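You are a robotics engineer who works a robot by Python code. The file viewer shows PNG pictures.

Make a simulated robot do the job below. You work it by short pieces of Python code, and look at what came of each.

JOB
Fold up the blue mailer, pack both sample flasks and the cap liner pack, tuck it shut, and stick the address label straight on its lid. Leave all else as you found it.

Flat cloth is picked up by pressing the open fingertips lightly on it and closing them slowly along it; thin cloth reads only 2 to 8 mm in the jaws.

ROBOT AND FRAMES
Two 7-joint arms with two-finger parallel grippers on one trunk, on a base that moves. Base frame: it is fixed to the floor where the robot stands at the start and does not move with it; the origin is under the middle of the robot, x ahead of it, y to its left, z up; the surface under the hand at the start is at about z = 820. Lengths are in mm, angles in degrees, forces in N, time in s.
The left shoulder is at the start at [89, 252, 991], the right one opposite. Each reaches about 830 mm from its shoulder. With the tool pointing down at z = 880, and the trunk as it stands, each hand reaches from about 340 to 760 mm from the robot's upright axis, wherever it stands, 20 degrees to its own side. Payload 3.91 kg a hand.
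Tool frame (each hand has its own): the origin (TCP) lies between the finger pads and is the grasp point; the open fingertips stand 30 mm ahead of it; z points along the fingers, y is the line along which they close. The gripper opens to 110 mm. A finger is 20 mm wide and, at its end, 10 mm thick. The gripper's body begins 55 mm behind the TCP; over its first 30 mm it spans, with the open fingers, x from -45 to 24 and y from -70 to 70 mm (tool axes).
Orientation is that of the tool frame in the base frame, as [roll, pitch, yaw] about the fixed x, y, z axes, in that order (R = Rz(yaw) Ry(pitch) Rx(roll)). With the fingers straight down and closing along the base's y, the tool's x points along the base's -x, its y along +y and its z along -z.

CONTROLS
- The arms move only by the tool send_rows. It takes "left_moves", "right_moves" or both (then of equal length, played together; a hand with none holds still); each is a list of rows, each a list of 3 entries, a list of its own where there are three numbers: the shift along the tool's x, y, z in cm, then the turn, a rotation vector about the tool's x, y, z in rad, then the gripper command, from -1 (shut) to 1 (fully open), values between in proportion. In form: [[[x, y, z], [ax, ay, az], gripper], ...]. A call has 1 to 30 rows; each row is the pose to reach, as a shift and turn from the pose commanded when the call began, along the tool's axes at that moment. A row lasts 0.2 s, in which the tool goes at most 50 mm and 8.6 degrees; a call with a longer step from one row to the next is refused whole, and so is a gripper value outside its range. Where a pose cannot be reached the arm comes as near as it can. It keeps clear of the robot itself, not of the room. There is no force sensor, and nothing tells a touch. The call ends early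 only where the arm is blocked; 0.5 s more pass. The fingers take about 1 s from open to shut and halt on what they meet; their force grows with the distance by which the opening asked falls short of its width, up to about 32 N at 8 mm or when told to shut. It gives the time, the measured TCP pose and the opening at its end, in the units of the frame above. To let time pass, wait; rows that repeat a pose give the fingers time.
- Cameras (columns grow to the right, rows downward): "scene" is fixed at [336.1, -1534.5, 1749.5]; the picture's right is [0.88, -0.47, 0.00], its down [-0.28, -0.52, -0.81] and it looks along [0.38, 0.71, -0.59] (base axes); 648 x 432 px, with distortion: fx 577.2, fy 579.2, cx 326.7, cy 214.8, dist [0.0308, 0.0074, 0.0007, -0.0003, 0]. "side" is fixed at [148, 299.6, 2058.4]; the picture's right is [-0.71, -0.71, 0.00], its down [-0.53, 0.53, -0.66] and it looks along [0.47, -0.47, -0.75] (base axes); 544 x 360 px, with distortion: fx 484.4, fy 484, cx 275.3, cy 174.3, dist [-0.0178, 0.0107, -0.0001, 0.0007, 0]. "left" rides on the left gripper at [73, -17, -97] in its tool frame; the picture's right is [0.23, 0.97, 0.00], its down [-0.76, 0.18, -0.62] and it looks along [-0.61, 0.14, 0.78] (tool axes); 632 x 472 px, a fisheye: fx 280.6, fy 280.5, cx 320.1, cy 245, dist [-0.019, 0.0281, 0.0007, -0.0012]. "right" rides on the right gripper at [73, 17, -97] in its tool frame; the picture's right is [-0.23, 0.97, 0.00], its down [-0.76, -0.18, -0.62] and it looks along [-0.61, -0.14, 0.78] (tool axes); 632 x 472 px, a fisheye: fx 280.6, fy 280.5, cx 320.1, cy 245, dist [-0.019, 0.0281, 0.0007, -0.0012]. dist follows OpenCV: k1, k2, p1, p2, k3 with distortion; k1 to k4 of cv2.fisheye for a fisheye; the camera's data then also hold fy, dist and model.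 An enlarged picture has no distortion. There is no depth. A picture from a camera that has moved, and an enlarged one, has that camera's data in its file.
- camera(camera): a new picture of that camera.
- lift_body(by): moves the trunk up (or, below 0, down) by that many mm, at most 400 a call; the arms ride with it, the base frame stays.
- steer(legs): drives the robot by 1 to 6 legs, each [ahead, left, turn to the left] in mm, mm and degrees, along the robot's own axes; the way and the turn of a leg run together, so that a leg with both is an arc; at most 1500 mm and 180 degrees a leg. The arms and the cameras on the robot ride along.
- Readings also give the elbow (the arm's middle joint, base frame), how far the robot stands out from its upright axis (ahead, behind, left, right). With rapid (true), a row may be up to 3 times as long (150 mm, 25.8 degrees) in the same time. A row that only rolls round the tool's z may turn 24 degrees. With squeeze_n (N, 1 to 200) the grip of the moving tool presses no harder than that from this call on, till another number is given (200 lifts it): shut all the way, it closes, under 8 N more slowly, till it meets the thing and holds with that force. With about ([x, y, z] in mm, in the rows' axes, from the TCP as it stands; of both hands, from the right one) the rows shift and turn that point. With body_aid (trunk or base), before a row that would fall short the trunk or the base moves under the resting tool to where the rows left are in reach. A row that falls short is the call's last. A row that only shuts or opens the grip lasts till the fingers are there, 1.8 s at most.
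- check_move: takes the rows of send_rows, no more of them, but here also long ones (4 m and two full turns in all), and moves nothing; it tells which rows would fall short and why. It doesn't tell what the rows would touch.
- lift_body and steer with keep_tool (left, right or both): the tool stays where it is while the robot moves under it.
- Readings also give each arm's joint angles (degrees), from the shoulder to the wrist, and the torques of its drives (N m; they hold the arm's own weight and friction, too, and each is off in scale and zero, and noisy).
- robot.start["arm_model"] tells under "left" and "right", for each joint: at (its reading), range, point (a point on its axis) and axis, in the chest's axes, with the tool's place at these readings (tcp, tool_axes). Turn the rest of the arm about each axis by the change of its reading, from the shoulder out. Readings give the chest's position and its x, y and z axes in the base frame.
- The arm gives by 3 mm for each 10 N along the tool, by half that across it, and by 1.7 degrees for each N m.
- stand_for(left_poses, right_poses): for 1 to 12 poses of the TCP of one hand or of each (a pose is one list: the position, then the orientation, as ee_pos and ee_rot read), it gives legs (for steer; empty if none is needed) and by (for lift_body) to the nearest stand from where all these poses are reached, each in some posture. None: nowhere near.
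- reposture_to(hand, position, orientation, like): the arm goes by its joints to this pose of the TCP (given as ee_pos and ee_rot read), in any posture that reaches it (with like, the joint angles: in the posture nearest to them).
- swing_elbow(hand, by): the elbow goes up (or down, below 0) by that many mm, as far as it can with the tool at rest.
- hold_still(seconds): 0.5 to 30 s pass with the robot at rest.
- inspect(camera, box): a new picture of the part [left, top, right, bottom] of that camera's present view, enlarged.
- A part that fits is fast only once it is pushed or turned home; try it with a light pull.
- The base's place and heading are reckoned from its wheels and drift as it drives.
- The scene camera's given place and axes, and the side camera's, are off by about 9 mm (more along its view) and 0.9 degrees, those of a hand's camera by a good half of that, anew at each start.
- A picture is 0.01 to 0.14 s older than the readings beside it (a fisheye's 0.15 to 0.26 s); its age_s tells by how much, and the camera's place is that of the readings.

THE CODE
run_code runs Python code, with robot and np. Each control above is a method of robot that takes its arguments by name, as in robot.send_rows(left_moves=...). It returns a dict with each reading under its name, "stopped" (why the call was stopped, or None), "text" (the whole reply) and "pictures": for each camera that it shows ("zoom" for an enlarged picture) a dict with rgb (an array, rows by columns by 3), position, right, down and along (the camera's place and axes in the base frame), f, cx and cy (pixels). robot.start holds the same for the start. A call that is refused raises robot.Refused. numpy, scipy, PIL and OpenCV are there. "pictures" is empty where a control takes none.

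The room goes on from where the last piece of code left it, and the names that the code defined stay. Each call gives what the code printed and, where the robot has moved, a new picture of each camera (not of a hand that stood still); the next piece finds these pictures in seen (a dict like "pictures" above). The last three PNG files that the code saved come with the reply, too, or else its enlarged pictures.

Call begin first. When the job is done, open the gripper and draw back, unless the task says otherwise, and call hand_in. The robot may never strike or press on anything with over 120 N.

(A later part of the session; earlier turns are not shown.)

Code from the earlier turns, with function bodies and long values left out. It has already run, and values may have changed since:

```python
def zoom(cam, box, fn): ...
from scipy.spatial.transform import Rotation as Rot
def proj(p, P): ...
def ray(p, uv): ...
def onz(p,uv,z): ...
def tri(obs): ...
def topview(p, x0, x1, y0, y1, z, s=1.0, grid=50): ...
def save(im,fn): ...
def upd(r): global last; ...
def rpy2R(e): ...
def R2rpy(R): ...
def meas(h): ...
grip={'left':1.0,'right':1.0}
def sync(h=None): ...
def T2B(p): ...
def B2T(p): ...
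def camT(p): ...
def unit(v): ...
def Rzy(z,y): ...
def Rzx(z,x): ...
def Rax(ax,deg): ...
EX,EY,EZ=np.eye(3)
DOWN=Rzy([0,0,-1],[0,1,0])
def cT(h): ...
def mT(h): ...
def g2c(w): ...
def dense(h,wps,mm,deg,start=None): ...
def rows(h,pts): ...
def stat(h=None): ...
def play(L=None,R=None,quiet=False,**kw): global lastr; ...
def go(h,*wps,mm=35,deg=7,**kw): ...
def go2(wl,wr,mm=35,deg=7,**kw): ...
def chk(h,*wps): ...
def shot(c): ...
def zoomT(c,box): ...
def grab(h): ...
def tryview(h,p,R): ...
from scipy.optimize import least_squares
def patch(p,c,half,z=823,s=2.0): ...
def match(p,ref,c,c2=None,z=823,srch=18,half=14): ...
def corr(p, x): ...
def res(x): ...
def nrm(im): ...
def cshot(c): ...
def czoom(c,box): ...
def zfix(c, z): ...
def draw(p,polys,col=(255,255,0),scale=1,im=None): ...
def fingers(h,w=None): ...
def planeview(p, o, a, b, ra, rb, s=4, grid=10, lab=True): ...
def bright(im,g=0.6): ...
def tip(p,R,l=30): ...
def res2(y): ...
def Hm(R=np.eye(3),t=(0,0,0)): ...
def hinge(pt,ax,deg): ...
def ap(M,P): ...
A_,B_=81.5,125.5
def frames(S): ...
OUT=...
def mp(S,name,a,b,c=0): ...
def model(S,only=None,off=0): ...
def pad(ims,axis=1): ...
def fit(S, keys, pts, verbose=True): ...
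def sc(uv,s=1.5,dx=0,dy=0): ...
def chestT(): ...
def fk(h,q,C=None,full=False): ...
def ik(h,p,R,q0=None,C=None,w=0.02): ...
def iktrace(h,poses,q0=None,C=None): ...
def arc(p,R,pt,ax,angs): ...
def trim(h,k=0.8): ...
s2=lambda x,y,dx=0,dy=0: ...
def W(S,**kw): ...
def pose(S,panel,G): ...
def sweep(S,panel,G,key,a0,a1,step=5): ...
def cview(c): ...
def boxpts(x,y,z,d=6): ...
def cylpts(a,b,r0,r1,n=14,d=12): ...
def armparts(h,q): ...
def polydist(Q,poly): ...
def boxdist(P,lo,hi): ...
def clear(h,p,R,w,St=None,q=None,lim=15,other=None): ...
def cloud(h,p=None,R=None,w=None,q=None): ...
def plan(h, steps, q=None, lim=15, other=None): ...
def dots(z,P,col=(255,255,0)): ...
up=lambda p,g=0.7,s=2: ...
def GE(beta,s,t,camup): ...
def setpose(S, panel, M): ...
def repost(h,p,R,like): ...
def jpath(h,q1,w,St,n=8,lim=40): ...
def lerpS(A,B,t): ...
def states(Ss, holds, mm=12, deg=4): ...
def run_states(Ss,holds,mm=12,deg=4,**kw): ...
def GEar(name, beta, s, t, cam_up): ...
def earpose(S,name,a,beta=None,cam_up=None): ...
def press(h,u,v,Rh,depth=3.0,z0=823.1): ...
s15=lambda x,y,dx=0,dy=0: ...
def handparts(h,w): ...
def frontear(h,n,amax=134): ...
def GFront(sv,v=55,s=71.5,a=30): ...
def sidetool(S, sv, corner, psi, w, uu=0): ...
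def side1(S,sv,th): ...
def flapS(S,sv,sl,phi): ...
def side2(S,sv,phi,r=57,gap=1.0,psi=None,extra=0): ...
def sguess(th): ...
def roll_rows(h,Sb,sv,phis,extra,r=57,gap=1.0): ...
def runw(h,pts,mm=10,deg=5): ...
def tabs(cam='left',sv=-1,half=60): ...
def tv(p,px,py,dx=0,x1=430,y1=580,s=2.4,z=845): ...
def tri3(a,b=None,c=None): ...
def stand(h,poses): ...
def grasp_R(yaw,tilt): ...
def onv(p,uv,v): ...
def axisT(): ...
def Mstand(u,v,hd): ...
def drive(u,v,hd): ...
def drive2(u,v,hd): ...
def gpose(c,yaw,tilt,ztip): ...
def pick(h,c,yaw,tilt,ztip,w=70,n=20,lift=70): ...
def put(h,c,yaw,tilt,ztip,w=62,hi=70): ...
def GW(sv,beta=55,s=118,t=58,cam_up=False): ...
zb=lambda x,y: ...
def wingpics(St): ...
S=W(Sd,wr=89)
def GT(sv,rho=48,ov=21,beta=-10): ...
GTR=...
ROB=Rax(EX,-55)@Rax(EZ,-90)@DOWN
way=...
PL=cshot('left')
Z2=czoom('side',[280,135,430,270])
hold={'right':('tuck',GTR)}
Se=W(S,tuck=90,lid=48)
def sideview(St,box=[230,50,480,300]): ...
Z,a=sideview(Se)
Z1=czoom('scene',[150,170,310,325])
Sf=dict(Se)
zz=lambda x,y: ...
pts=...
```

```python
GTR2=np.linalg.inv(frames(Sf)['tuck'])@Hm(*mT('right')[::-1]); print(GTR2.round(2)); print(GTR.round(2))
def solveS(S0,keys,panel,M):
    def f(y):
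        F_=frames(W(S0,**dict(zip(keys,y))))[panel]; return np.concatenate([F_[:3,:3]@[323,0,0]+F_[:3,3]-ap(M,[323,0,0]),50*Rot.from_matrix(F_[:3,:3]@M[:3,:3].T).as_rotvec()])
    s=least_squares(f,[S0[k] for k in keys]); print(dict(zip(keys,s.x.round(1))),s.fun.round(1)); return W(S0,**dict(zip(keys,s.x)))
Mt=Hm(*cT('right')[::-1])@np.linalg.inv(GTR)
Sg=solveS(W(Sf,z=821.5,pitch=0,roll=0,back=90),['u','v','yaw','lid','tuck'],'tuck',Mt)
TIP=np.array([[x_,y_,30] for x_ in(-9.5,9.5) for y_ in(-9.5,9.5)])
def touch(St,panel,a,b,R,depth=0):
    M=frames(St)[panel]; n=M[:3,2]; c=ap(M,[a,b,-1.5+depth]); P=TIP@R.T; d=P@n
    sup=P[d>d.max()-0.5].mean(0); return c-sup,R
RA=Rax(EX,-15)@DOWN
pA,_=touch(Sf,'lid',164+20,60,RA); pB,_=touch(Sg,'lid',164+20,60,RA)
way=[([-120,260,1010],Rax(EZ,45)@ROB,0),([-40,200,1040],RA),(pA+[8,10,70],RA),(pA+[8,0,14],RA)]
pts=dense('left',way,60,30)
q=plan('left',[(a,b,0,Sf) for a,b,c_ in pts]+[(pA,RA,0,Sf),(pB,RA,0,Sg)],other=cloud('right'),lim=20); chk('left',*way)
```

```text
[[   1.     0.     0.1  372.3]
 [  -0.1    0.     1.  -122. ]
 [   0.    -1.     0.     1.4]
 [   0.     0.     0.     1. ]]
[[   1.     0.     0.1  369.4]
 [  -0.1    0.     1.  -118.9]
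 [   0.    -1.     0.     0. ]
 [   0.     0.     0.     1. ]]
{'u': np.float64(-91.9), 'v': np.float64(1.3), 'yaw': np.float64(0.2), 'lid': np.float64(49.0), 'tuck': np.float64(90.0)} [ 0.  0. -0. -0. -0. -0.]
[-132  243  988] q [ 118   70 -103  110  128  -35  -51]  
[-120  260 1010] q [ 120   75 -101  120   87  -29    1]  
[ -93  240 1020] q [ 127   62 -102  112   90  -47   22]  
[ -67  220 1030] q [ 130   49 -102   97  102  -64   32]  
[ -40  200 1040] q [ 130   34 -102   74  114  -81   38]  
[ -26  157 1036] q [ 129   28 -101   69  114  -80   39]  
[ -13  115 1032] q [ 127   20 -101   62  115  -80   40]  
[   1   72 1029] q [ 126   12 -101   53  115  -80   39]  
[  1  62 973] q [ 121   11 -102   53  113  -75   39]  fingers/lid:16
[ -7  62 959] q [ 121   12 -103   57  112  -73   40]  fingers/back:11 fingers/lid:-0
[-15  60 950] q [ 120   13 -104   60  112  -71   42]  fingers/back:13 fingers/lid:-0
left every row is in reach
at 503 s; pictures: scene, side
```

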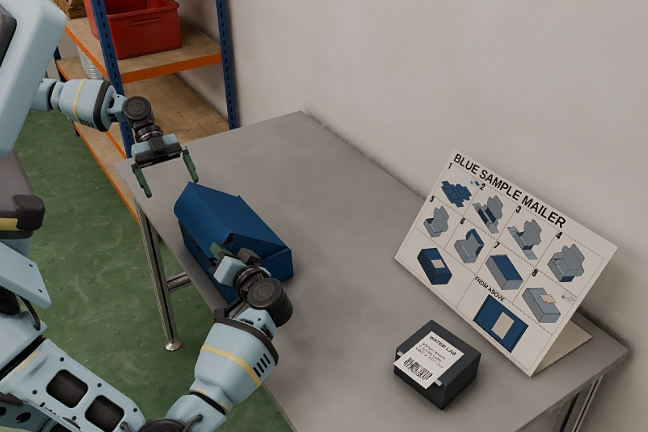

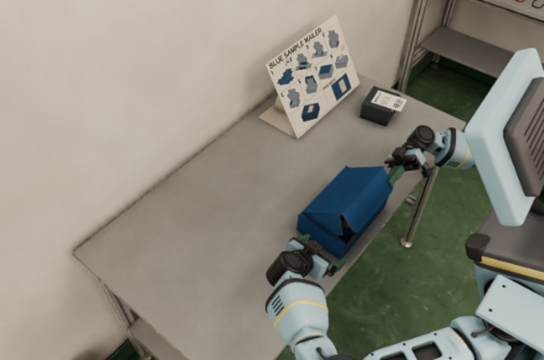

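```python
import inspect as _ins
print(Se); print(Sf); print(Sg)
print(cT('left')[0], cT('right')[0], mT('right')[0])
a=cshot('scene'); b=cshot('side'); c=cshot('left')
save(a['rgb'],'a.png'); save(b['rgb'],'b.png'); save(c['rgb'],'c.png')
```

```text
{'u': -90.5, 'v': 1.3, 'yaw': 0.2, 'front': 89.0, 'back': 91, 'lid': 48, 'tuck': 90, 'fl': 90, 'fr': 90, 'bl': 88.6, 'br': 89, 'wl': 89, 'wr': 89, 'sl': 89, 'sr': 89, 'r1l': 90.0, 'r1r': 90.0, 'r2l': 90.0, 'r2r': 90.0, 'pitch': 0, 'roll': 0, 'z': 821.5}
{'u': -77.6, 'v': 2.9, 'yaw': 0.4, 'front': 89.0, 'back': 91, 'lid': 50.0, 'tuck': 83.8, 'fl': 90, 'fr': 90, 'bl': 88.6, 'br': 89, 'wl': 89, 'wr': 89, 'sl': 89, 'sr': 89, 'r1l': 90.0, 'r1r': 90.0, 'r2l': 90.0, 'r2r': 90.0, 'pitch': -2.5, 'roll': -0.0, 'z': 828.2}
{'u': np.float64(-91.9288932626718), 'v': np.float64(1.295012201323085), 'yaw': np.float64(0.19999999999999957), 'front': 89.0, 'back': 90, 'lid': np.float64(49.00599920282851), 'tuck': np.float64(89.99400079717148), 'fl': 90, 'fr': 90, 'bl': 88.6, 'br': 89, 'wl': 89, 'wr': 89, 'sl': 89, 'sr': 89, 'r1l': 90.0, 'r1r': 90.0, 'r2l': 90.0, 'r2r': 90.0, 'pitch': 0, 'roll': 0, 'z': 821.5}
[-145.  225.  965.] [-160.5 -117.8  973.3] [-160.6 -119.7  971.5]
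at 503 s; pictures: a.png, b.png, c.png
```

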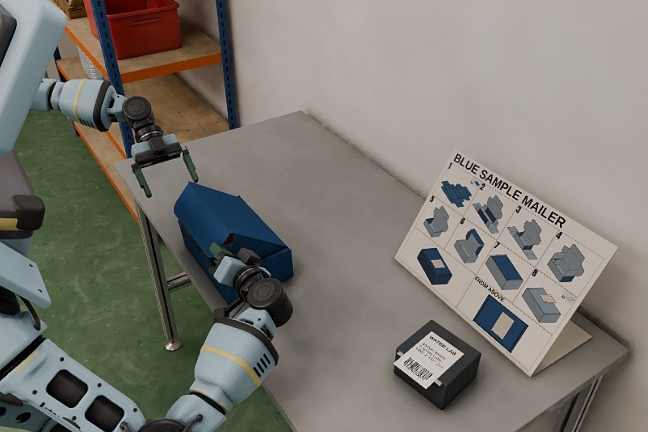

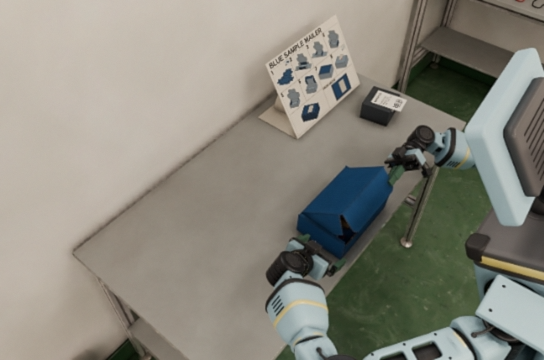

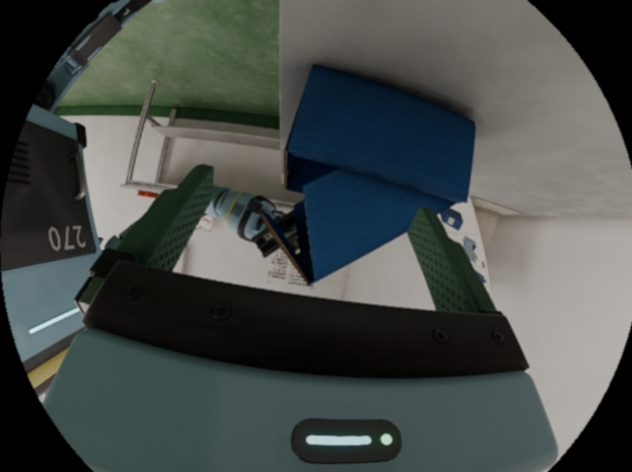

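```python
Z,im=sideview(Sf); save(im,'c.png')
go('left',*way,mm=25,deg=6)
a=czoom('scene',[130,130,350,330]); b=czoom('side',[270,120,450,300])
save(draw(a,model(Sf,only=['tuck','lid','front','sr','back'])+fingers('left'),im=bright(a['rgb'],.7)),'a.png')
save(draw(b,model(Sf,only=['tuck','lid','front','sl','back'])+fingers('left'),im=bright(b['rgb'],.7)),'b.png')
```

```text
left p [  2.8  61.1 971.7] err [ 2.1 -0.8 -0.9] rerr [ 0.  -0.3  0.1] w 0.0 q [ 126    9 -115   52  125  -70   36] elb [-252.  279. 1205.]
at 509 s; pictures: scene, left, side, c.png, a.png, b.png
```

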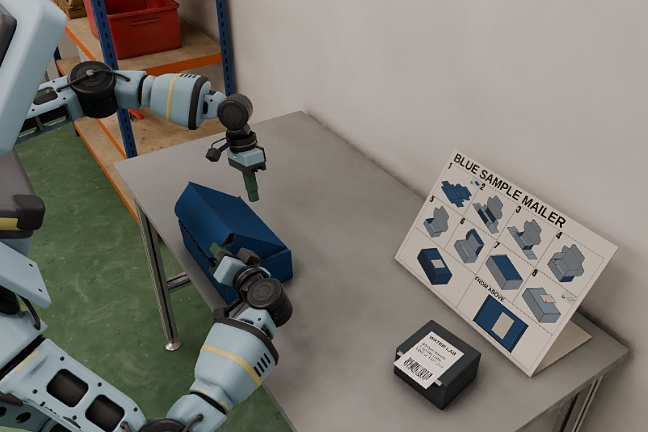

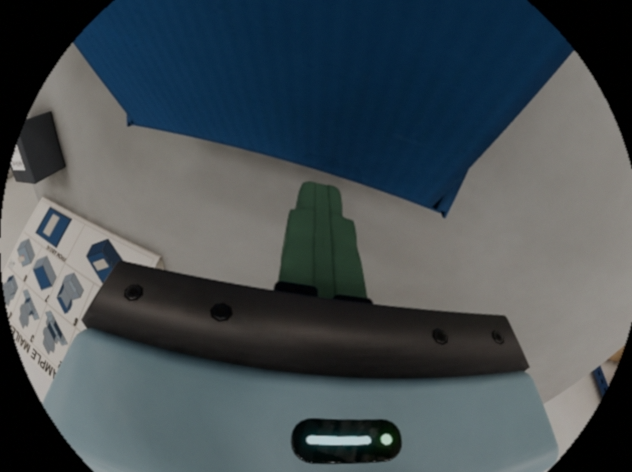

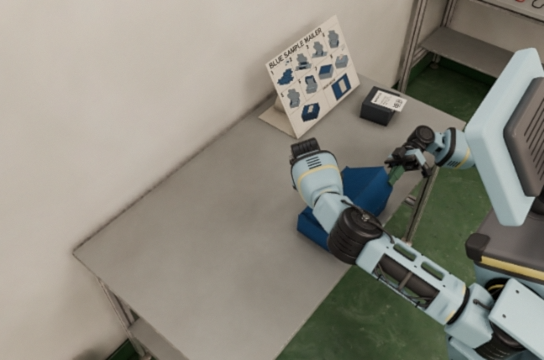

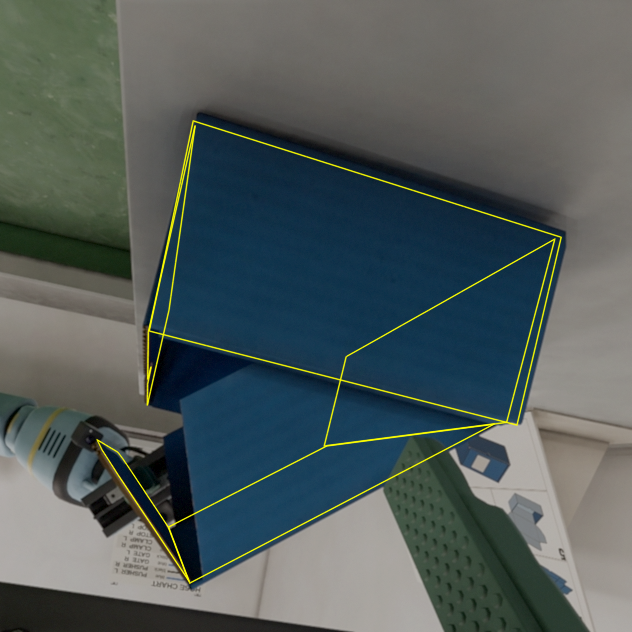

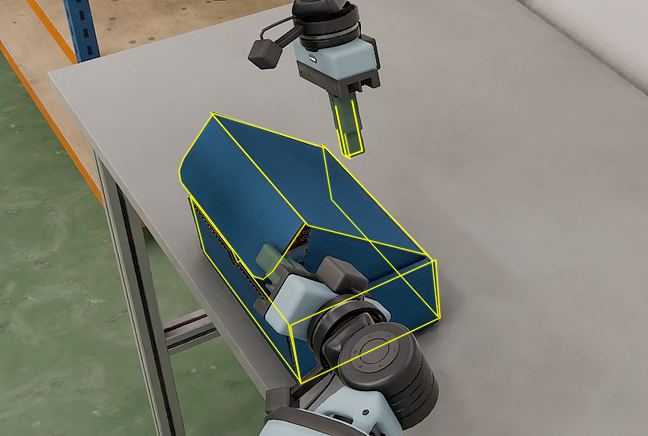

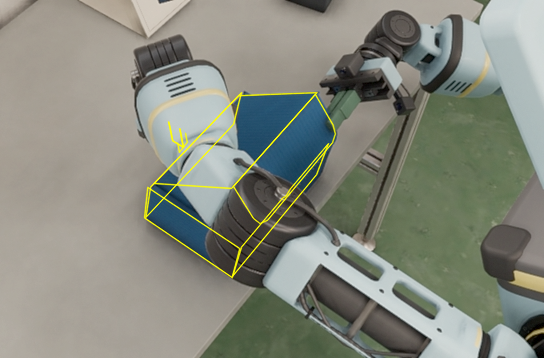

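```python
trim('left')
pB2=touch(Sg,'lid',184,60,RA,depth=1.0)[0]
go('left',(pA,RA),(pB2,RA),mm=4)
stat('right')
def look3(St,only=['tuck','lid','front','sr','back','sl']):
    a=czoom('scene',[150,150,330,320]); b=czoom('side',[280,130,440,280]); c=cshot('right')
    save(draw(a,model(St,only=only)+fingers('left')+fingers('right'),im=bright(a['rgb'],.7)),'a.png')
    save(draw(b,model(St,only=only)+fingers('left')+fingers('right'),im=bright(b['rgb'],.7)),'b.png')
    save(draw(c,model(St,only=only),im=up(bright(c['rgb'],.7),1.5),scale=1.5),'c.png')
    return a,b,c
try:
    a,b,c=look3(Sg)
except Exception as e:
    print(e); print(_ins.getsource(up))
```

```text
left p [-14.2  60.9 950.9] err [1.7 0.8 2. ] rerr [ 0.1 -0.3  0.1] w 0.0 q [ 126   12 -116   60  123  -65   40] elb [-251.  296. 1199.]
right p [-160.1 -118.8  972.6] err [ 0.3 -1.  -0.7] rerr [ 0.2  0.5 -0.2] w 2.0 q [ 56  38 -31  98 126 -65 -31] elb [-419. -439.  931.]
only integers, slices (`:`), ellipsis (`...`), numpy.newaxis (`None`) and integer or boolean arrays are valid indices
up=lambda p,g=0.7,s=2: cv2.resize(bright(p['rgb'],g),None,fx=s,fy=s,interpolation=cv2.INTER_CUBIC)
at 511 s; pictures: scene, left, side, a.png, b.png
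```

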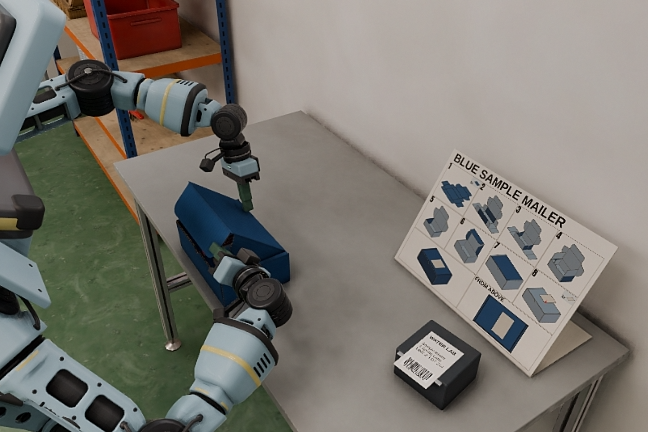

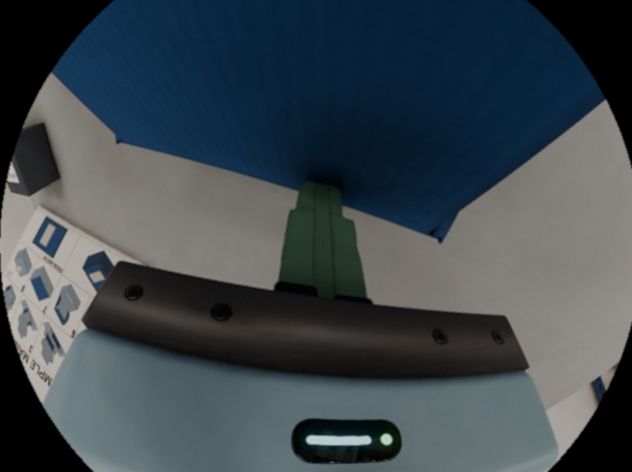

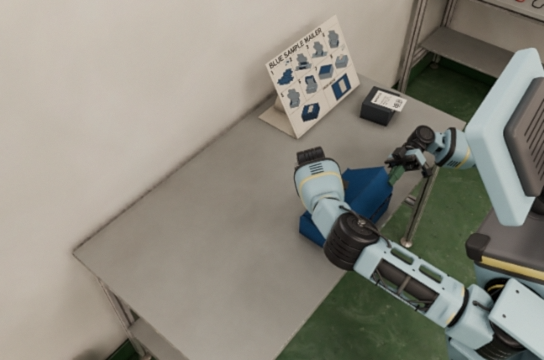

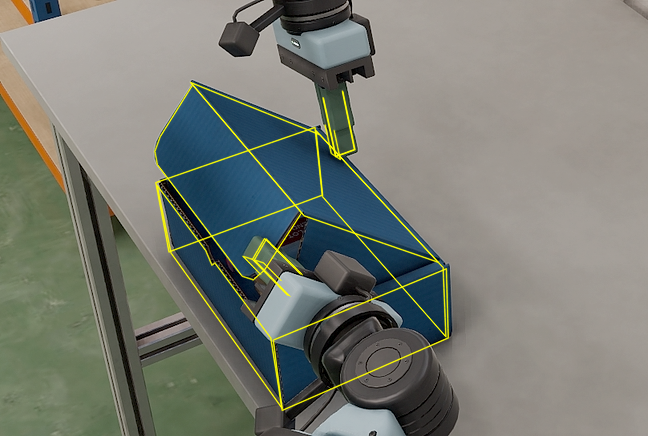

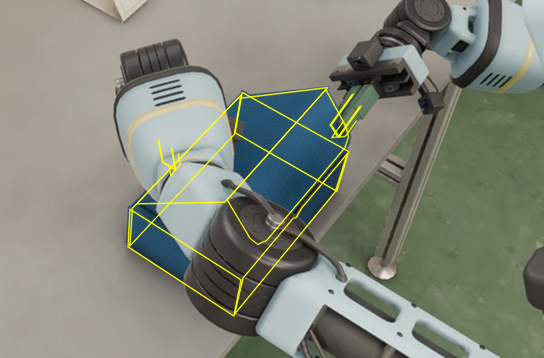

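```python
def look3(St,only=['tuck','lid','front','sr','back','sl']):
    a=czoom('scene',[150,150,330,320]); b=czoom('side',[280,130,440,280]); c=cshot('right')
    save(draw(a,model(St,only=only)+fingers('left')+fingers('right'),im=bright(a['rgb'],.7)),'a.png')
    save(draw(b,model(St,only=only)+fingers('left')+fingers('right'),im=bright(b['rgb'],.7)),'b.png')
    save(draw(c,model(St,only=only),im=up(c,.7,2),scale=2),'c.png')
    return a,b,c
a,b,c=look3(Sg)
print(OUT['tuck'],OUT['front'],OUT['wr'],A_,B_)
print('front top',mp(Sg,'front',OUT['front'][0][0],0),[mp(Sg,'front',-164,0)])
for lid,tk in[(49,90),(52,97),(55,101),(59,103),(62,103),(66,103),(70,103),(75,100),(80,96),(90,90)]:
    St=W(Sg,lid=lid,tuck=tk); p,R=pose(St,'tuck',GTR)
    print(lid,tk,'tip',mp(St,'tuck',399,0).round(1),'crease',mp(St,'tuck',323,0).round(1),'tcp',p.round(0),clear('right',p,R,3,St,lim=6))
```

```text
[(323, -110), (380, -110), (393, -105), (399, -91), (399, 91), (393, 105), (380, 110), (323, 110)] [(-81.5, -123), (-164.5, -123), (-164.5, -10), (-155, 0), (-164.5, 10), (-164.5, 123), (-81.5, 123)] [(165, -114.5), (169, -129), (184, -150), (207, -171), (234, -188), (290, -188), (315, -114.5)] 81.5 125.5
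front top [-173.4    1.   821.5] [array([-174.9,    1. ,  904. ])]
49 90 tip [-180.3    1.   951. ] crease [-130.4    1.2 1008.3] tcp [-160. -118.  973.] fingers/tuck:-0 fingers/wr:4
52 97 tip [-174.9    1.   936.7] crease [-135.7    1.1 1001.9] tcp [-159. -118.  962.] fingers/tuck:-0 fingers/wr:1
55 101 tip [-171.6    1.   925.8] crease [-140.7    1.1  995.2] tcp [-159. -118.  953.] fingers/tuck:-0 fingers/wr:1
59 103 tip [-170.2    1.   913.6] crease [-146.7    1.1  985.9] tcp [-161. -118.  942.] fingers/tuck:-0 fingers/wr:0
62 103 tip [-170.5    1.   905.2] crease [-150.8    1.1  978.6] tcp [-162. -118.  934.] fingers/tuck:-0 fingers/wr:0
66 103 tip [-170.2    1.   894.1] crease [-155.7    1.1  968.7] tcp [-164. -118.  923.] fingers/tuck:-0 fingers/wr:0 fingers/sr:5 fingers/r1r:4 fingers/r2r:4
70 103 tip [-169.1    1.   882.9] crease [-159.8    1.1  958.4] tcp [-165. -118.  912.] fingers/front:-0 fingers/tuck:-0 fingers/fr:-0 fingers/wr:0 fingers/sr:1 fingers/r1r:-1 fingers/r2r:-1 cam/table:3
75 100 tip [-170.6    1.   869.4] crease [-164.     1.   945.2] tcp [-168. -118.  899.] fingers/front:-1 fingers/tuck:-0 fingers/fr:-1 fingers/wr:1 fingers/sr:-1 fingers/r1r:-1 fingers/r2r:-1 cam/table:-11
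80 96 tip [-172.3    1.   855.8] crease [-167.     1.   931.6] tcp [-170. -118.  885.] fingers/front:-1 fingers/tuck:-0 fingers/fr:-1 fingers/wr:1 fingers/sr:-1 fingers/r2r:-1 cam/table:-18
90 90 tip [-169.4    1.   828. ] crease [-169.4    1.   904. ] tcp [-169. -118.  858.] fingers/front:-0 fingers/tuck:-0 fingers/fr:-1 fingers/wr:4 fingers/sr:-0 fingers/r2r:-1 cam/table:-20
at 511 s; pictures: a.png, b.png, c.png
```

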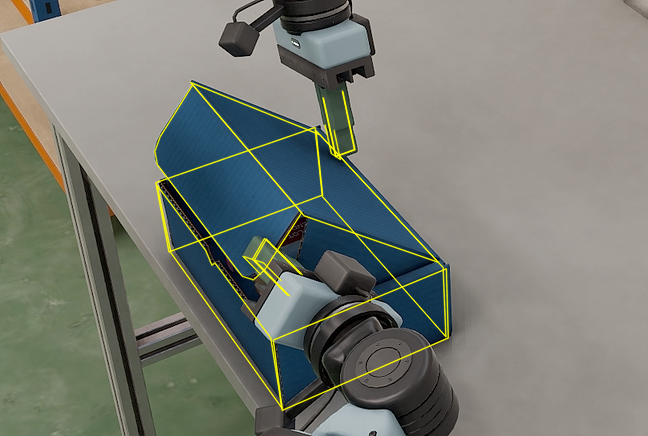

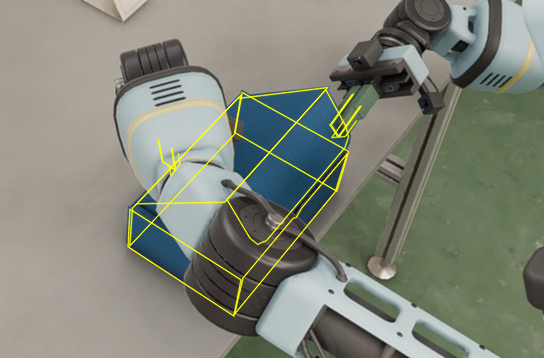

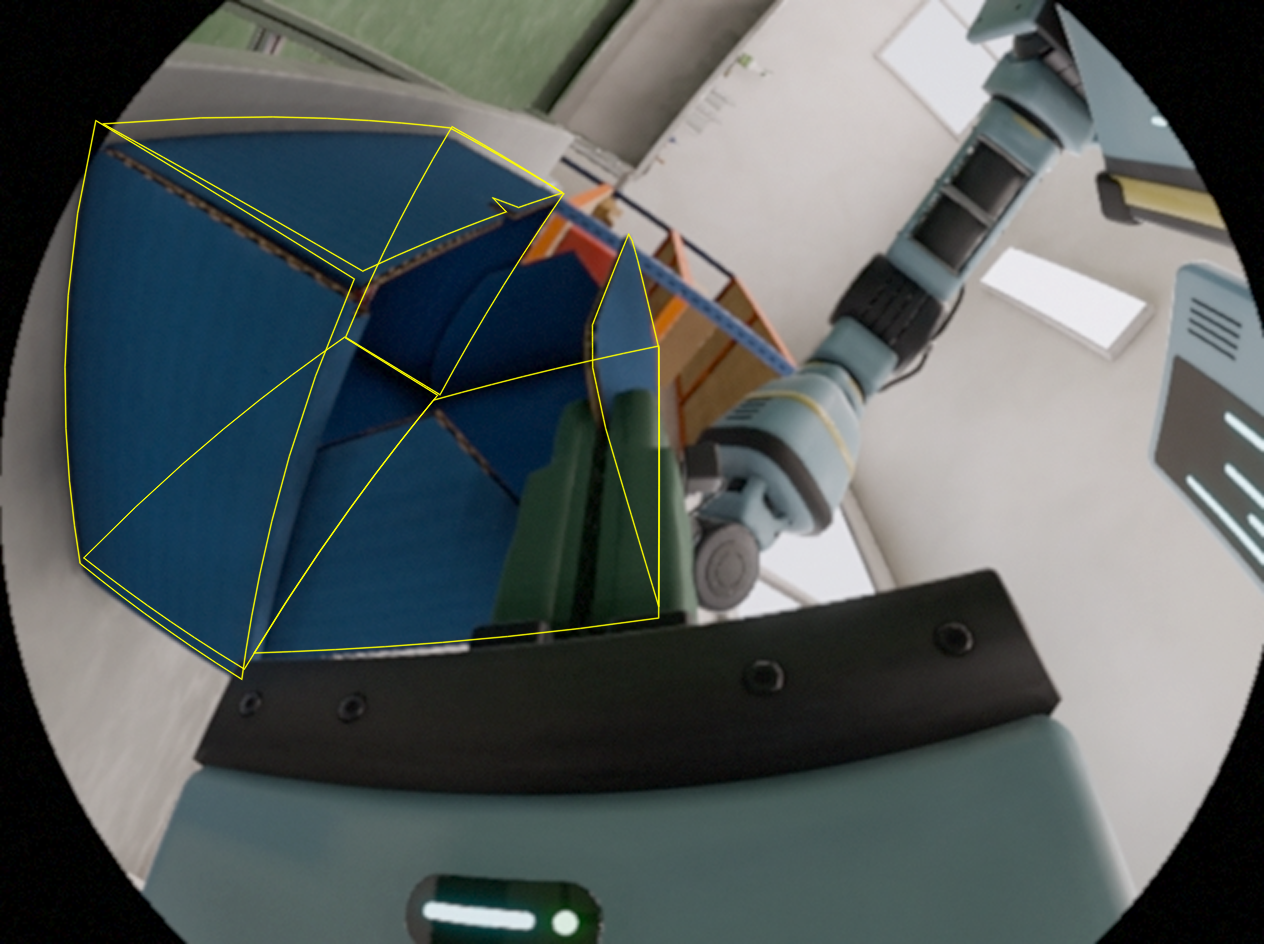

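```python
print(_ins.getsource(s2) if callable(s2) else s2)
Z=czoom('right',[30,40,330,340]); save(draw(Z,[],im=up(Z,.6,2),scale=2),'c.png')
Zs=czoom('scene',[165,170,305,310]); save(up(Zs,.6,2),'a.png')
Zl=cshot('left'); save(draw(Zl,model(Sg,only=['lid','back','sl','sr']),im=up(Zl,.7,2),scale=2),'b.png')
print(Z['rgb'].shape,Zs['rgb'].shape)
```

```text
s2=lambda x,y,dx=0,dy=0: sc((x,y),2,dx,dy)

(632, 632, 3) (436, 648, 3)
at 511 s; pictures: c.png, a.png, b.png
```

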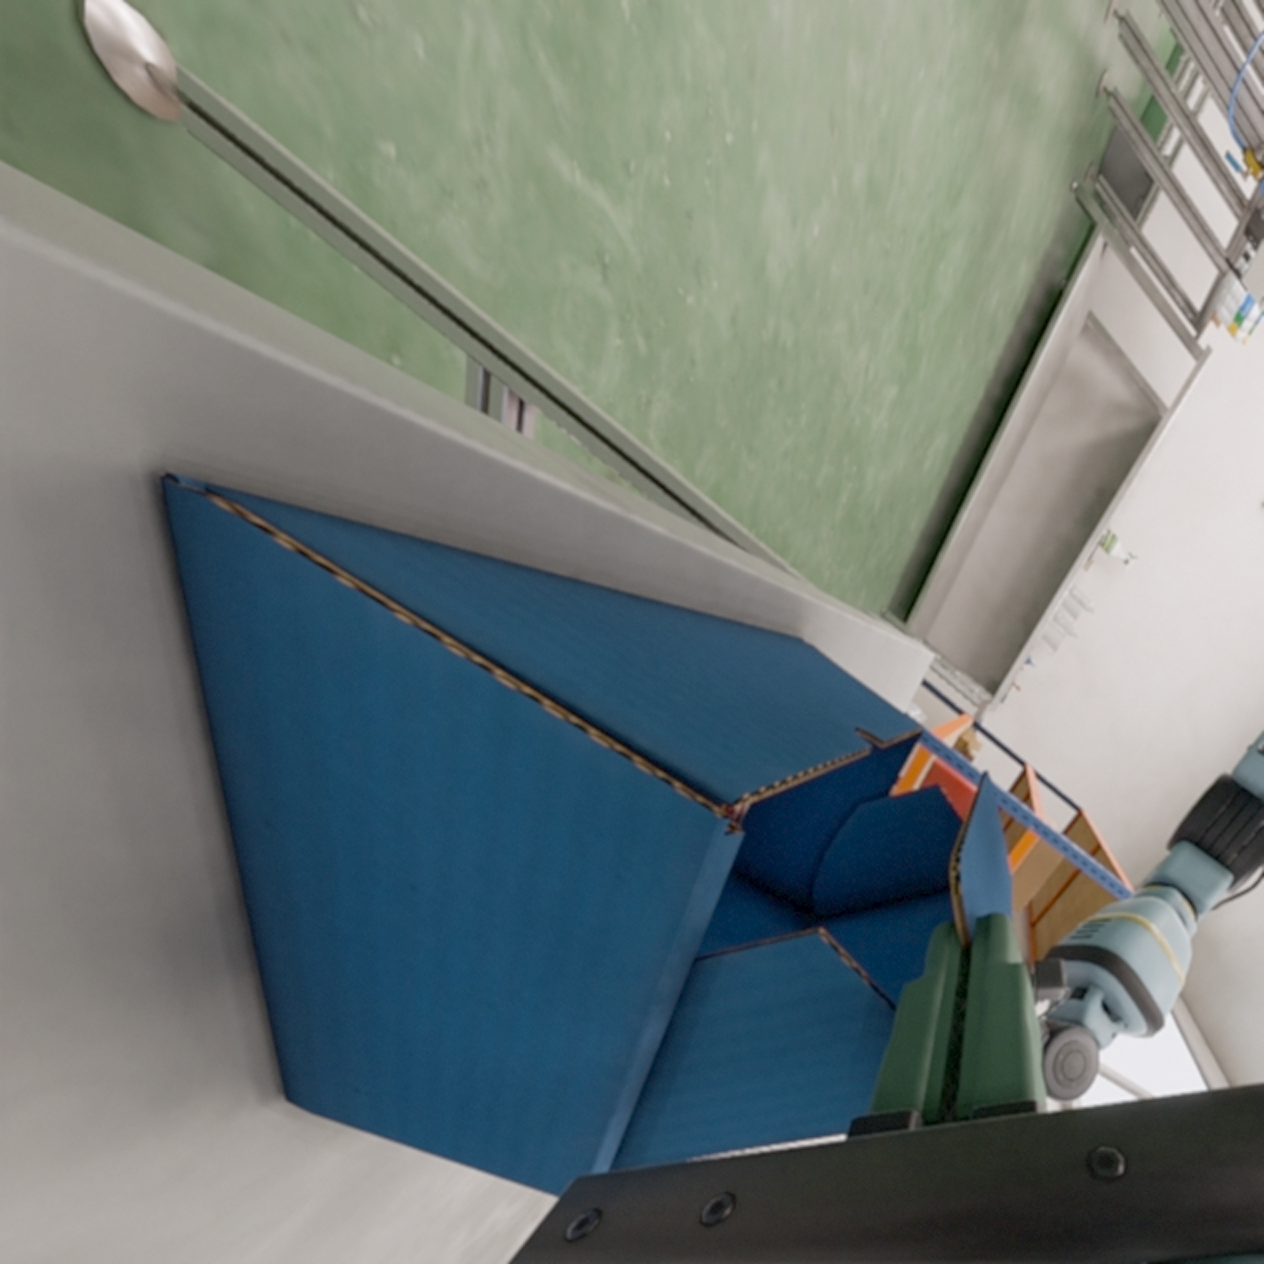

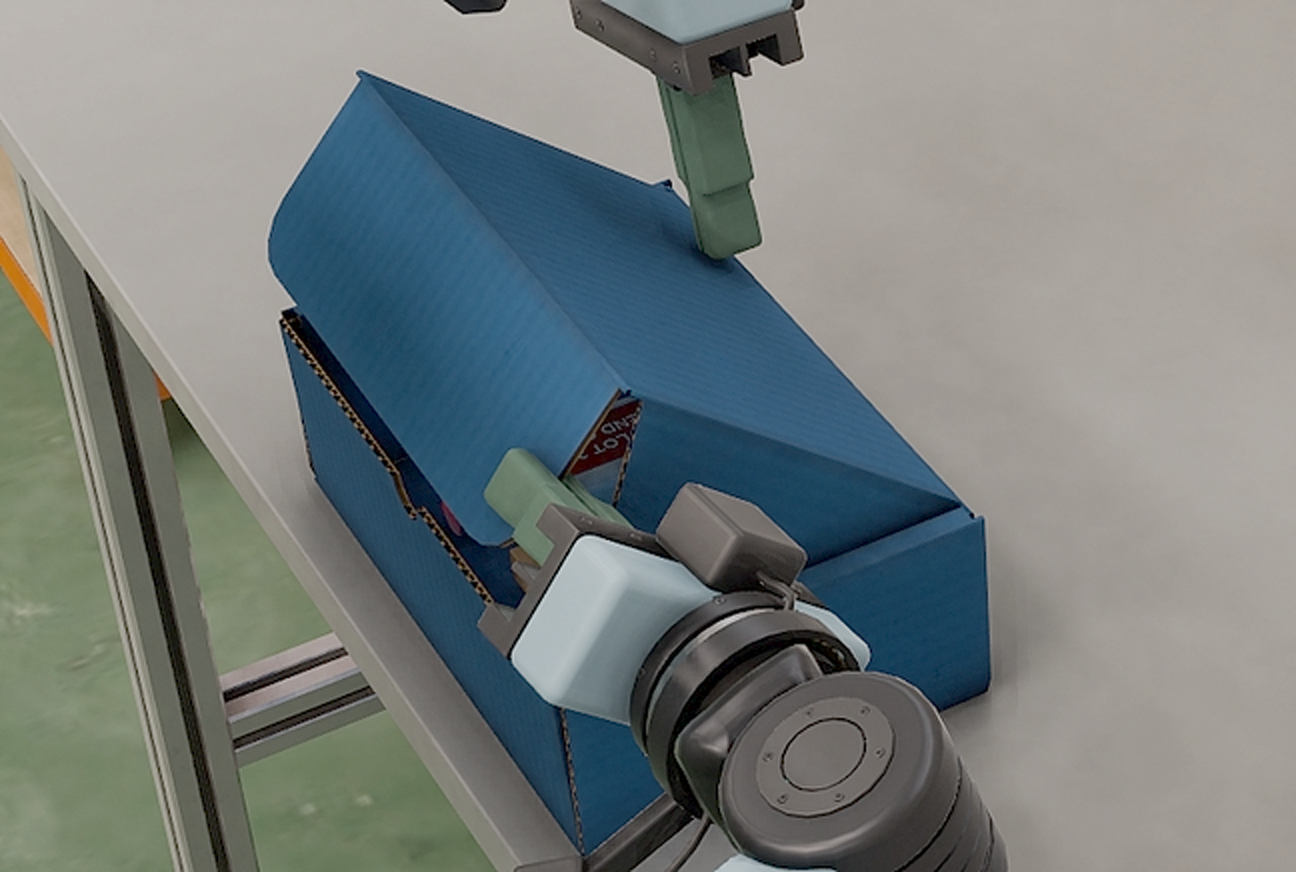

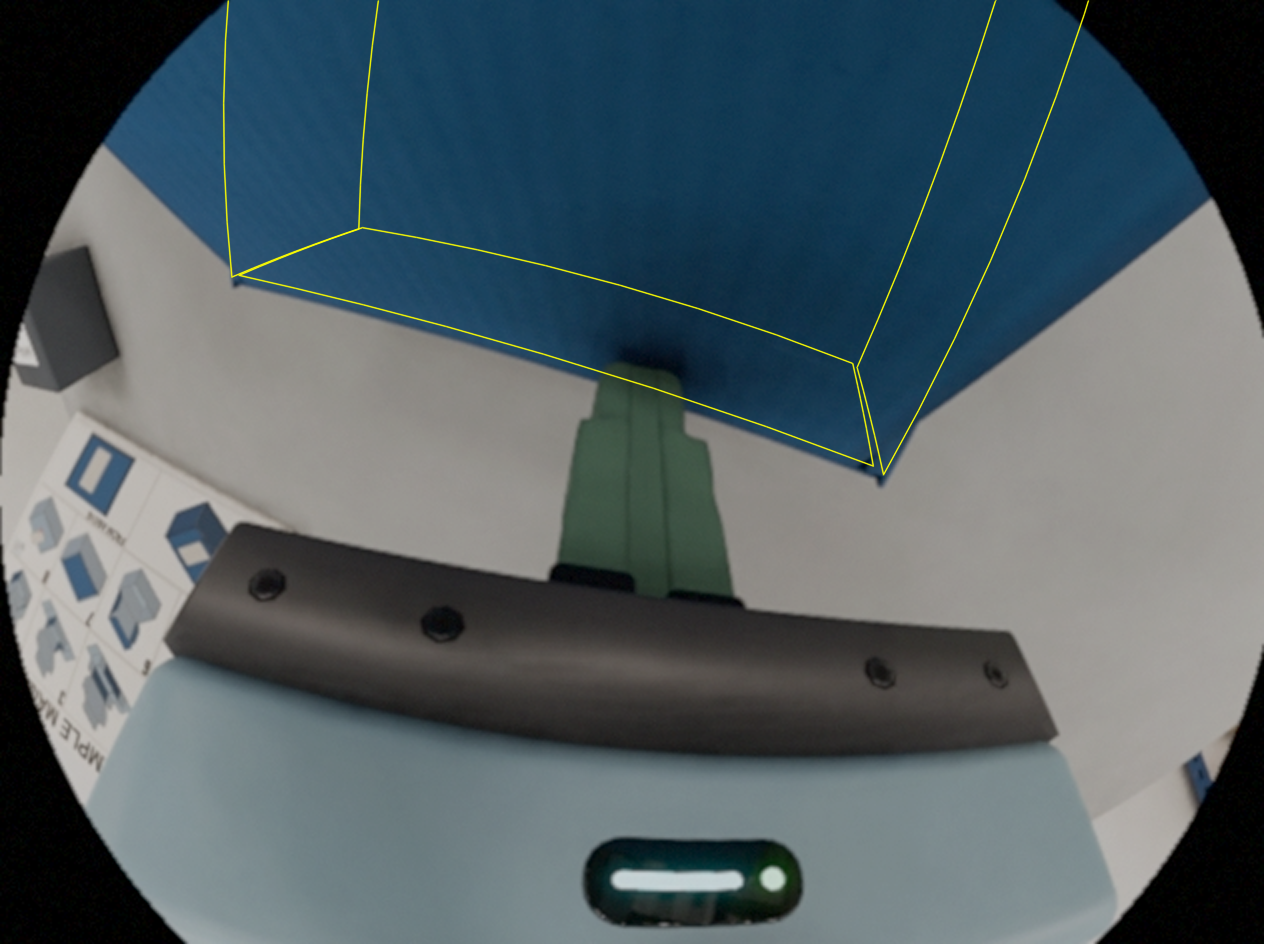

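```python
pr=[(Z,s2(165,478),'sr',(-81,-125.5,-1.5)),(Z,s2(286,1100),'sr',(81,-125.5,-1.5)),(Z,s2(735,805),'front',(-164.5,-123)),(Z,s2(920,730),'front',(-164.5,123)),(Z,s2(855,728),'front',(-155,0,-1)),(Z,s2(803,638),'front',(-81.5,123,-1.5))]
ps=[(Zs,s2(286,318),'front',(-164.5,123)),(Zs,s2(990,690),'sr',(81,-125.5,-1.5)),(Zs,s2(984,518),'sr',(81,-209,-1.5)),(Zs,s2(585,858),'sr',(-81,-125.5,-1.5)),(Zs,s2(411,515),'front',(-155,0))]
S1=dict(Sg); fit(S1,['u','v','yaw','front'],pr)
S2=dict(Sg); fit(S2,['u','v','yaw','front'],ps)
S3=dict(Sg); fit(S3,['u','v','yaw','front','z','pitch'],pr+ps)
for S_ in(S1,S2): print(mp(S_,'front',-164.5,-123).round(1),mp(S_,'front',-164.5,123).round(1))
print(mp(Sg,'front',-164.5,-123).round(1),mp(Sg,'front',-164.5,123).round(1))
for uv,q in(((360,71),('lid',323,114.5)),((625,392),('lid',323,-114.5)),((956,501),('lid',164,-114.5)),((497,546),('tuck',399,-91))):
    P=mp(Sg,*q); print(q,P.round(1),(proj(Zs,P)*2).round(0),uv)
```

```text
{'u': -85.7, 'v': 3.9, 'yaw': -0.0, 'front': 88.4} res [ 0.2  0.2 -0.6 -1.6 -3.1 -0.6  0.5 -0.3  0.   1.5 -1.  -0.6]
{'u': -85.1, 'v': 4.3, 'yaw': -0.5, 'front': 86.4} res [-2.3 -1.2 -0.7  0.2  0.2  2.3  3.5  0.5  0.3 -3.1]
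{'u': -86.1, 'v': 2.9, 'yaw': -0.1, 'front': 88.2, 'z': 822.8, 'pitch': -0.1} res [ 0.2 -0.3  0.1  0.1 -0.8 -0.9  1.4 -0.2  1.4  1.4 -0.4 -0.2 -1.1 -1.3 -0.3 -0.6  0.3  1.5  4.4  1.2  2.5 -3.3]
[-169.5 -119.1  904.5] [-169.5  126.9  904.5]
[-172.9 -117.9  904.3] [-170.7  128.1  904.3]
[-174.4 -122.   904.5] [-175.3  124.   904.5]
('lid', 323, 114.5) [-130.8  115.7 1008.3] [355.  74.] (360, 71)
('lid', 323, -114.5) [-130.  -113.3 1008.3] [630. 398.] (625, 392)
('lid', 164, -114.5) [ -10.  -112.9  904. ] [956. 511.] (956, 501)
('tuck', 399, -91) [-180.   -90.   950.9] [480. 545.] (497, 546)
at 511 s; pictures: none, as the robot has not moved
```

```python
Mt=Hm(cT('right')[1],cT('right')[0])@np.linalg.inv(GTR)
Sh=solveS(W(Sg,u=-86.5,front=88.4),['back','lid','tuck'],'tuck',Mt)
print(touch(Sh,'lid',184,60,RA,0)[0],cT('left')[0],mT('left')[0])
def both(A,B,dA,dB,n,aA=184,aB=184,b=60):
    L=[];R=[]
    for t in np.linspace(0,1,n+1)[1:]:
        St=lerpS(A,B,t)
        L.append((*touch(St,'lid',aA+(aB-aA)*t,b,RA,dA+(dB-dA)*t),grip['left'])); R.append((*pose(St,'tuck',GTR),grip['right']))
    return L,R
Si=W(Sh,v=2.3,yaw=0,back=90.5,lid=55,tuck=102)
L,R=both(Sh,Si,2.5,2.5,8)
print([ (l[0].round(1),r[0].round(1)) for l,r in zip(L,R)][::2])
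```

```text
{'back': np.float64(93.9), 'lid': np.float64(45.0), 'tuck': np.float64(90.1)} [ 0. -0. -0. -0.  0. -0.]
[-15.4  60.1 949.5] [-15.9  60.1 948.9] [-14.2  60.9 950.9]
[(array([-16.6,  60.2, 947.4]), array([-159.9, -117.7,  970.4])), (array([-15.6,  60.4, 947.1]), array([-158.7, -117.4,  964.7])), (array([-14.7,  60.6, 946.6]), array([-157.2, -117.1,  959.2])), (array([-13.8,  60.8, 946.2]), array([-155.5, -116.7,  953.8]))]
at 511 s; pictures: none, as the robot has not moved
```

```python
play(L=L,R=R)
def look4(St,only=['tuck','lid','front','sr','back','sl'],box=[170,60,400,290]):
    global Zs,Z
    Zs=czoom('scene',[165,170,305,310]); Z=czoom('right',box)
    save(draw(Zs,model(St,only=only),im=up(Zs,.6,2),scale=2),'a.png')
    save(draw(Z,model(St,only=['tuck','front']),im=up(Z,.6,2),scale=2),'c.png')
look4(Si)
```

```text
left p [-13.2  62.2 949.6] err [0.1 1.3 3.7] rerr [-0.1 -0.3  0.1] w 0.0 q [ 125   11 -115   59  123  -66   39] elb [-253.  295. 1196.]
right p [-155.  -117.8  950. ] err [-0.5 -1.2 -1.2] rerr [0.1 0.2 0.1] w 2.0 q [ 53  35 -28  95 122 -67 -50] elb [-432. -426.  916.]
at 513 s; pictures: scene, right, side, a.png, c.png
```

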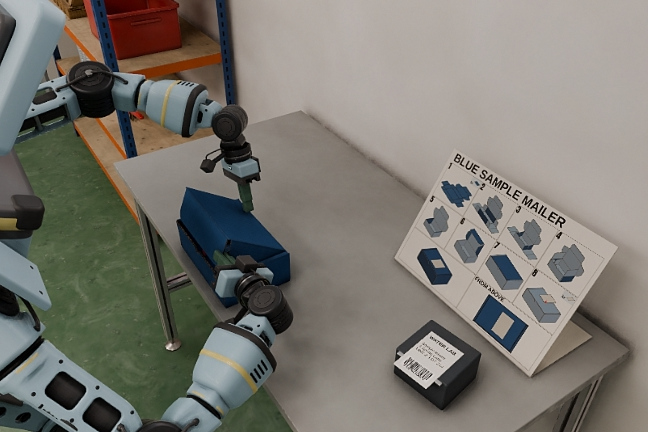

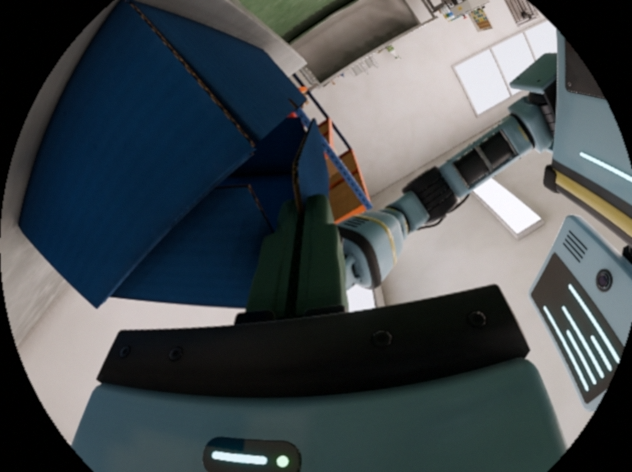

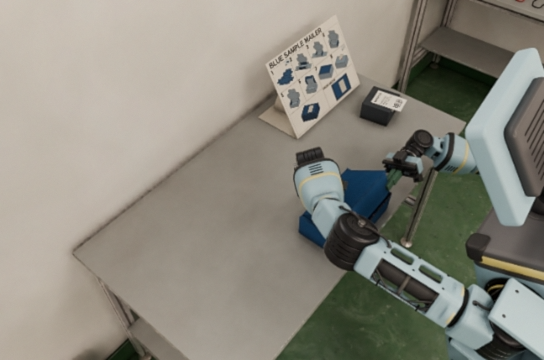

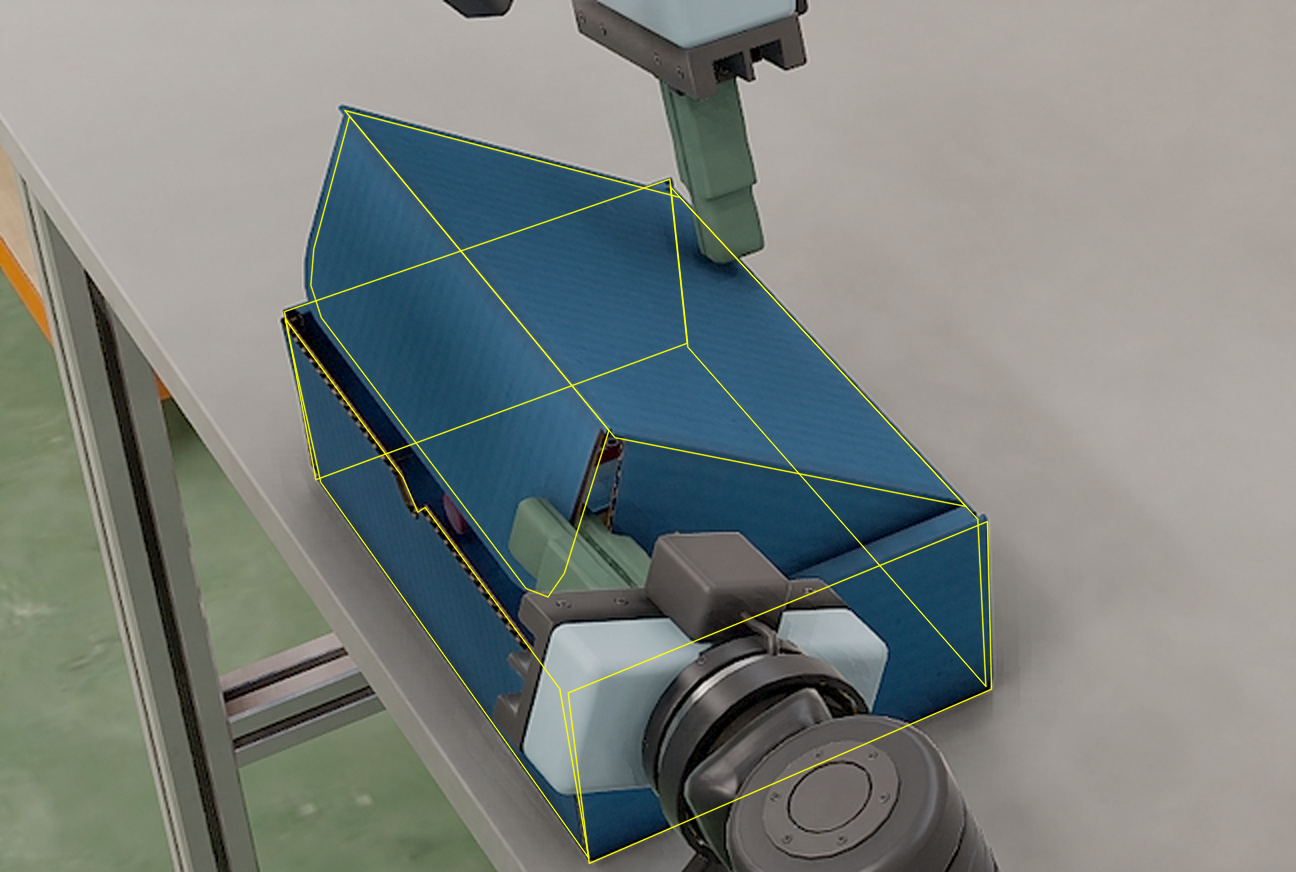

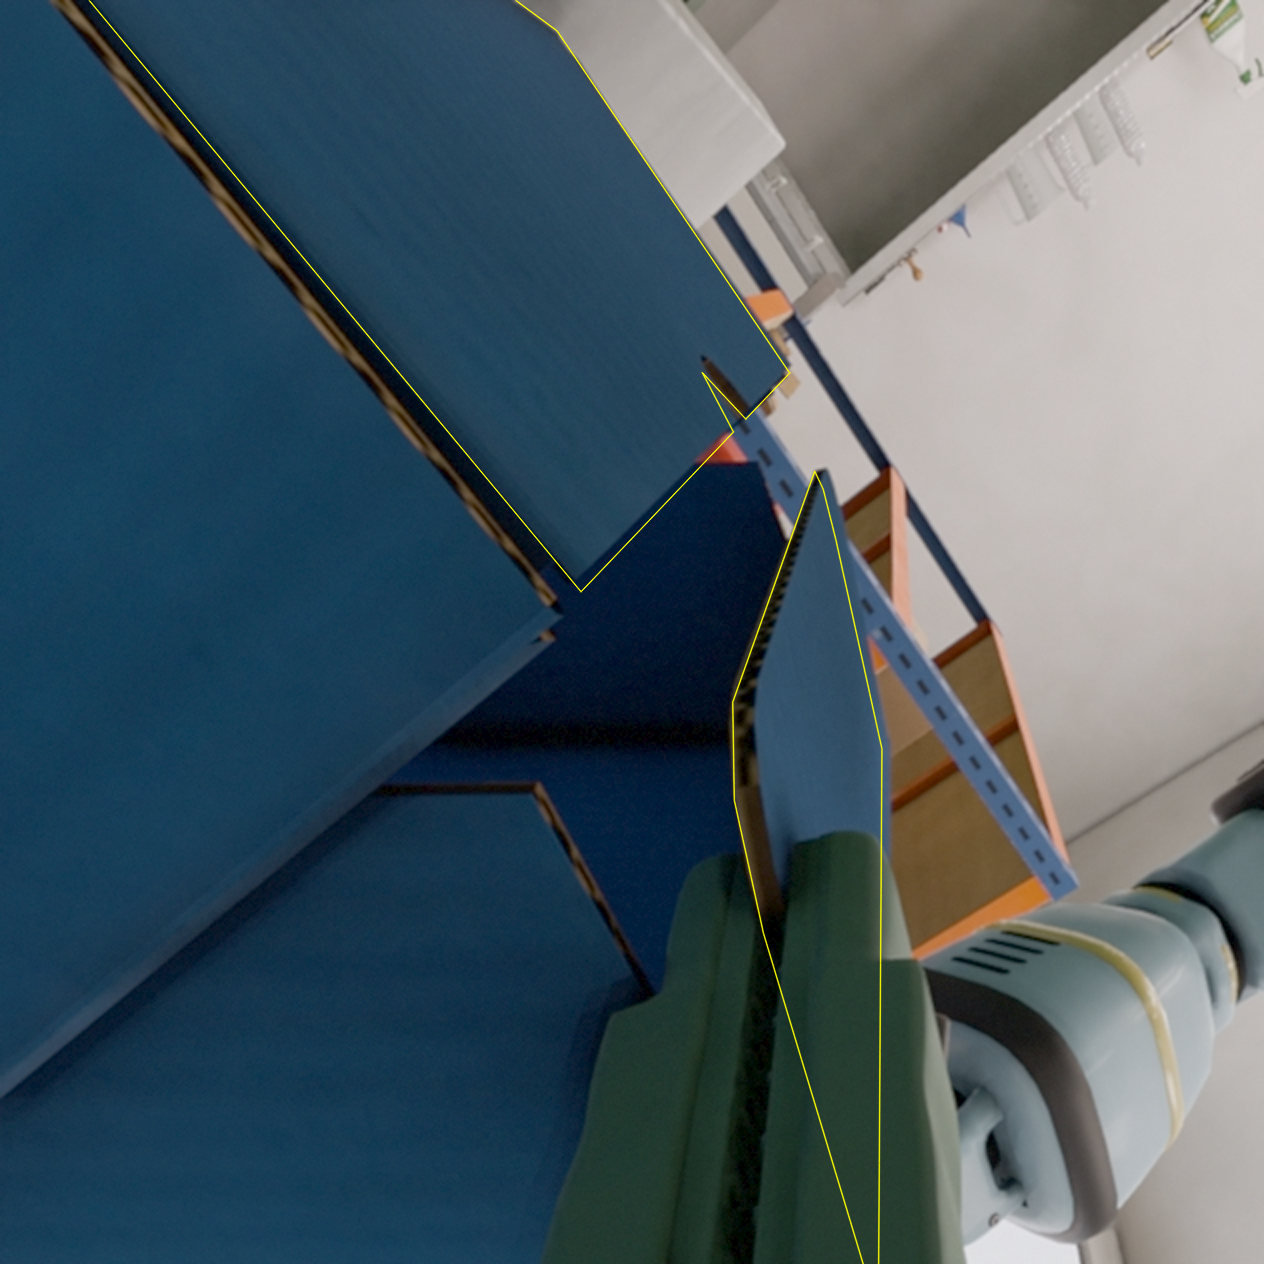

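```python
Sj=W(Si,back=89.5,lid=61.5,tuck=103.5)
for St in(Si,Sj,W(Sj,lid=67)):
    p,R=pose(St,'tuck',GTR)
    print('tip',mp(St,'tuck',399,0,-1.5).round(1),'front inner',mp(St,'front',-164.5,50,1.5).round(1),p.round(1),clear('right',p,R,3,St,lim=6))
L,R=both(Si,Sj,2.5,2.0,6)
play(L=L,R=R)
look4(Sj)
```

```text
tip [-167.2    2.3  924.4] front inner [-168.8   52.3  904.5] [-154.5 -116.6  951.2] fingers/tuck:-0 fingers/wr:1
tip [-165.1    2.3  908.2] front inner [-168.8   52.3  904.5] [-155.7 -116.6  936.4] fingers/tuck:-0 fingers/wr:-0
tip [-164.8    2.3  892.8] front inner [-168.8   52.3  904.5] [-158.1 -116.6  921.7] fingers/front:5 fingers/tuck:-0 fingers/wr:-0 fingers/sr:4 fingers/r1r:3 fingers/r2r:3
left p [-12.3  61.2 946.8] err [0.2 0.3 2.1] rerr [-0.1 -0.3  0.1] w 0.0 q [ 125   11 -115   59  123  -66   39] elb [-251.  294. 1194.]
right p [-155.  -118.7  936.9] err [ 0.7 -2.2  0.5] rerr [0.  0.4 0.2] w 2.1 q [ 51  34 -27  94 121 -68 -58] elb [-437. -420.  906.]
at 515 s; pictures: scene, right, side, a.png, c.png
```

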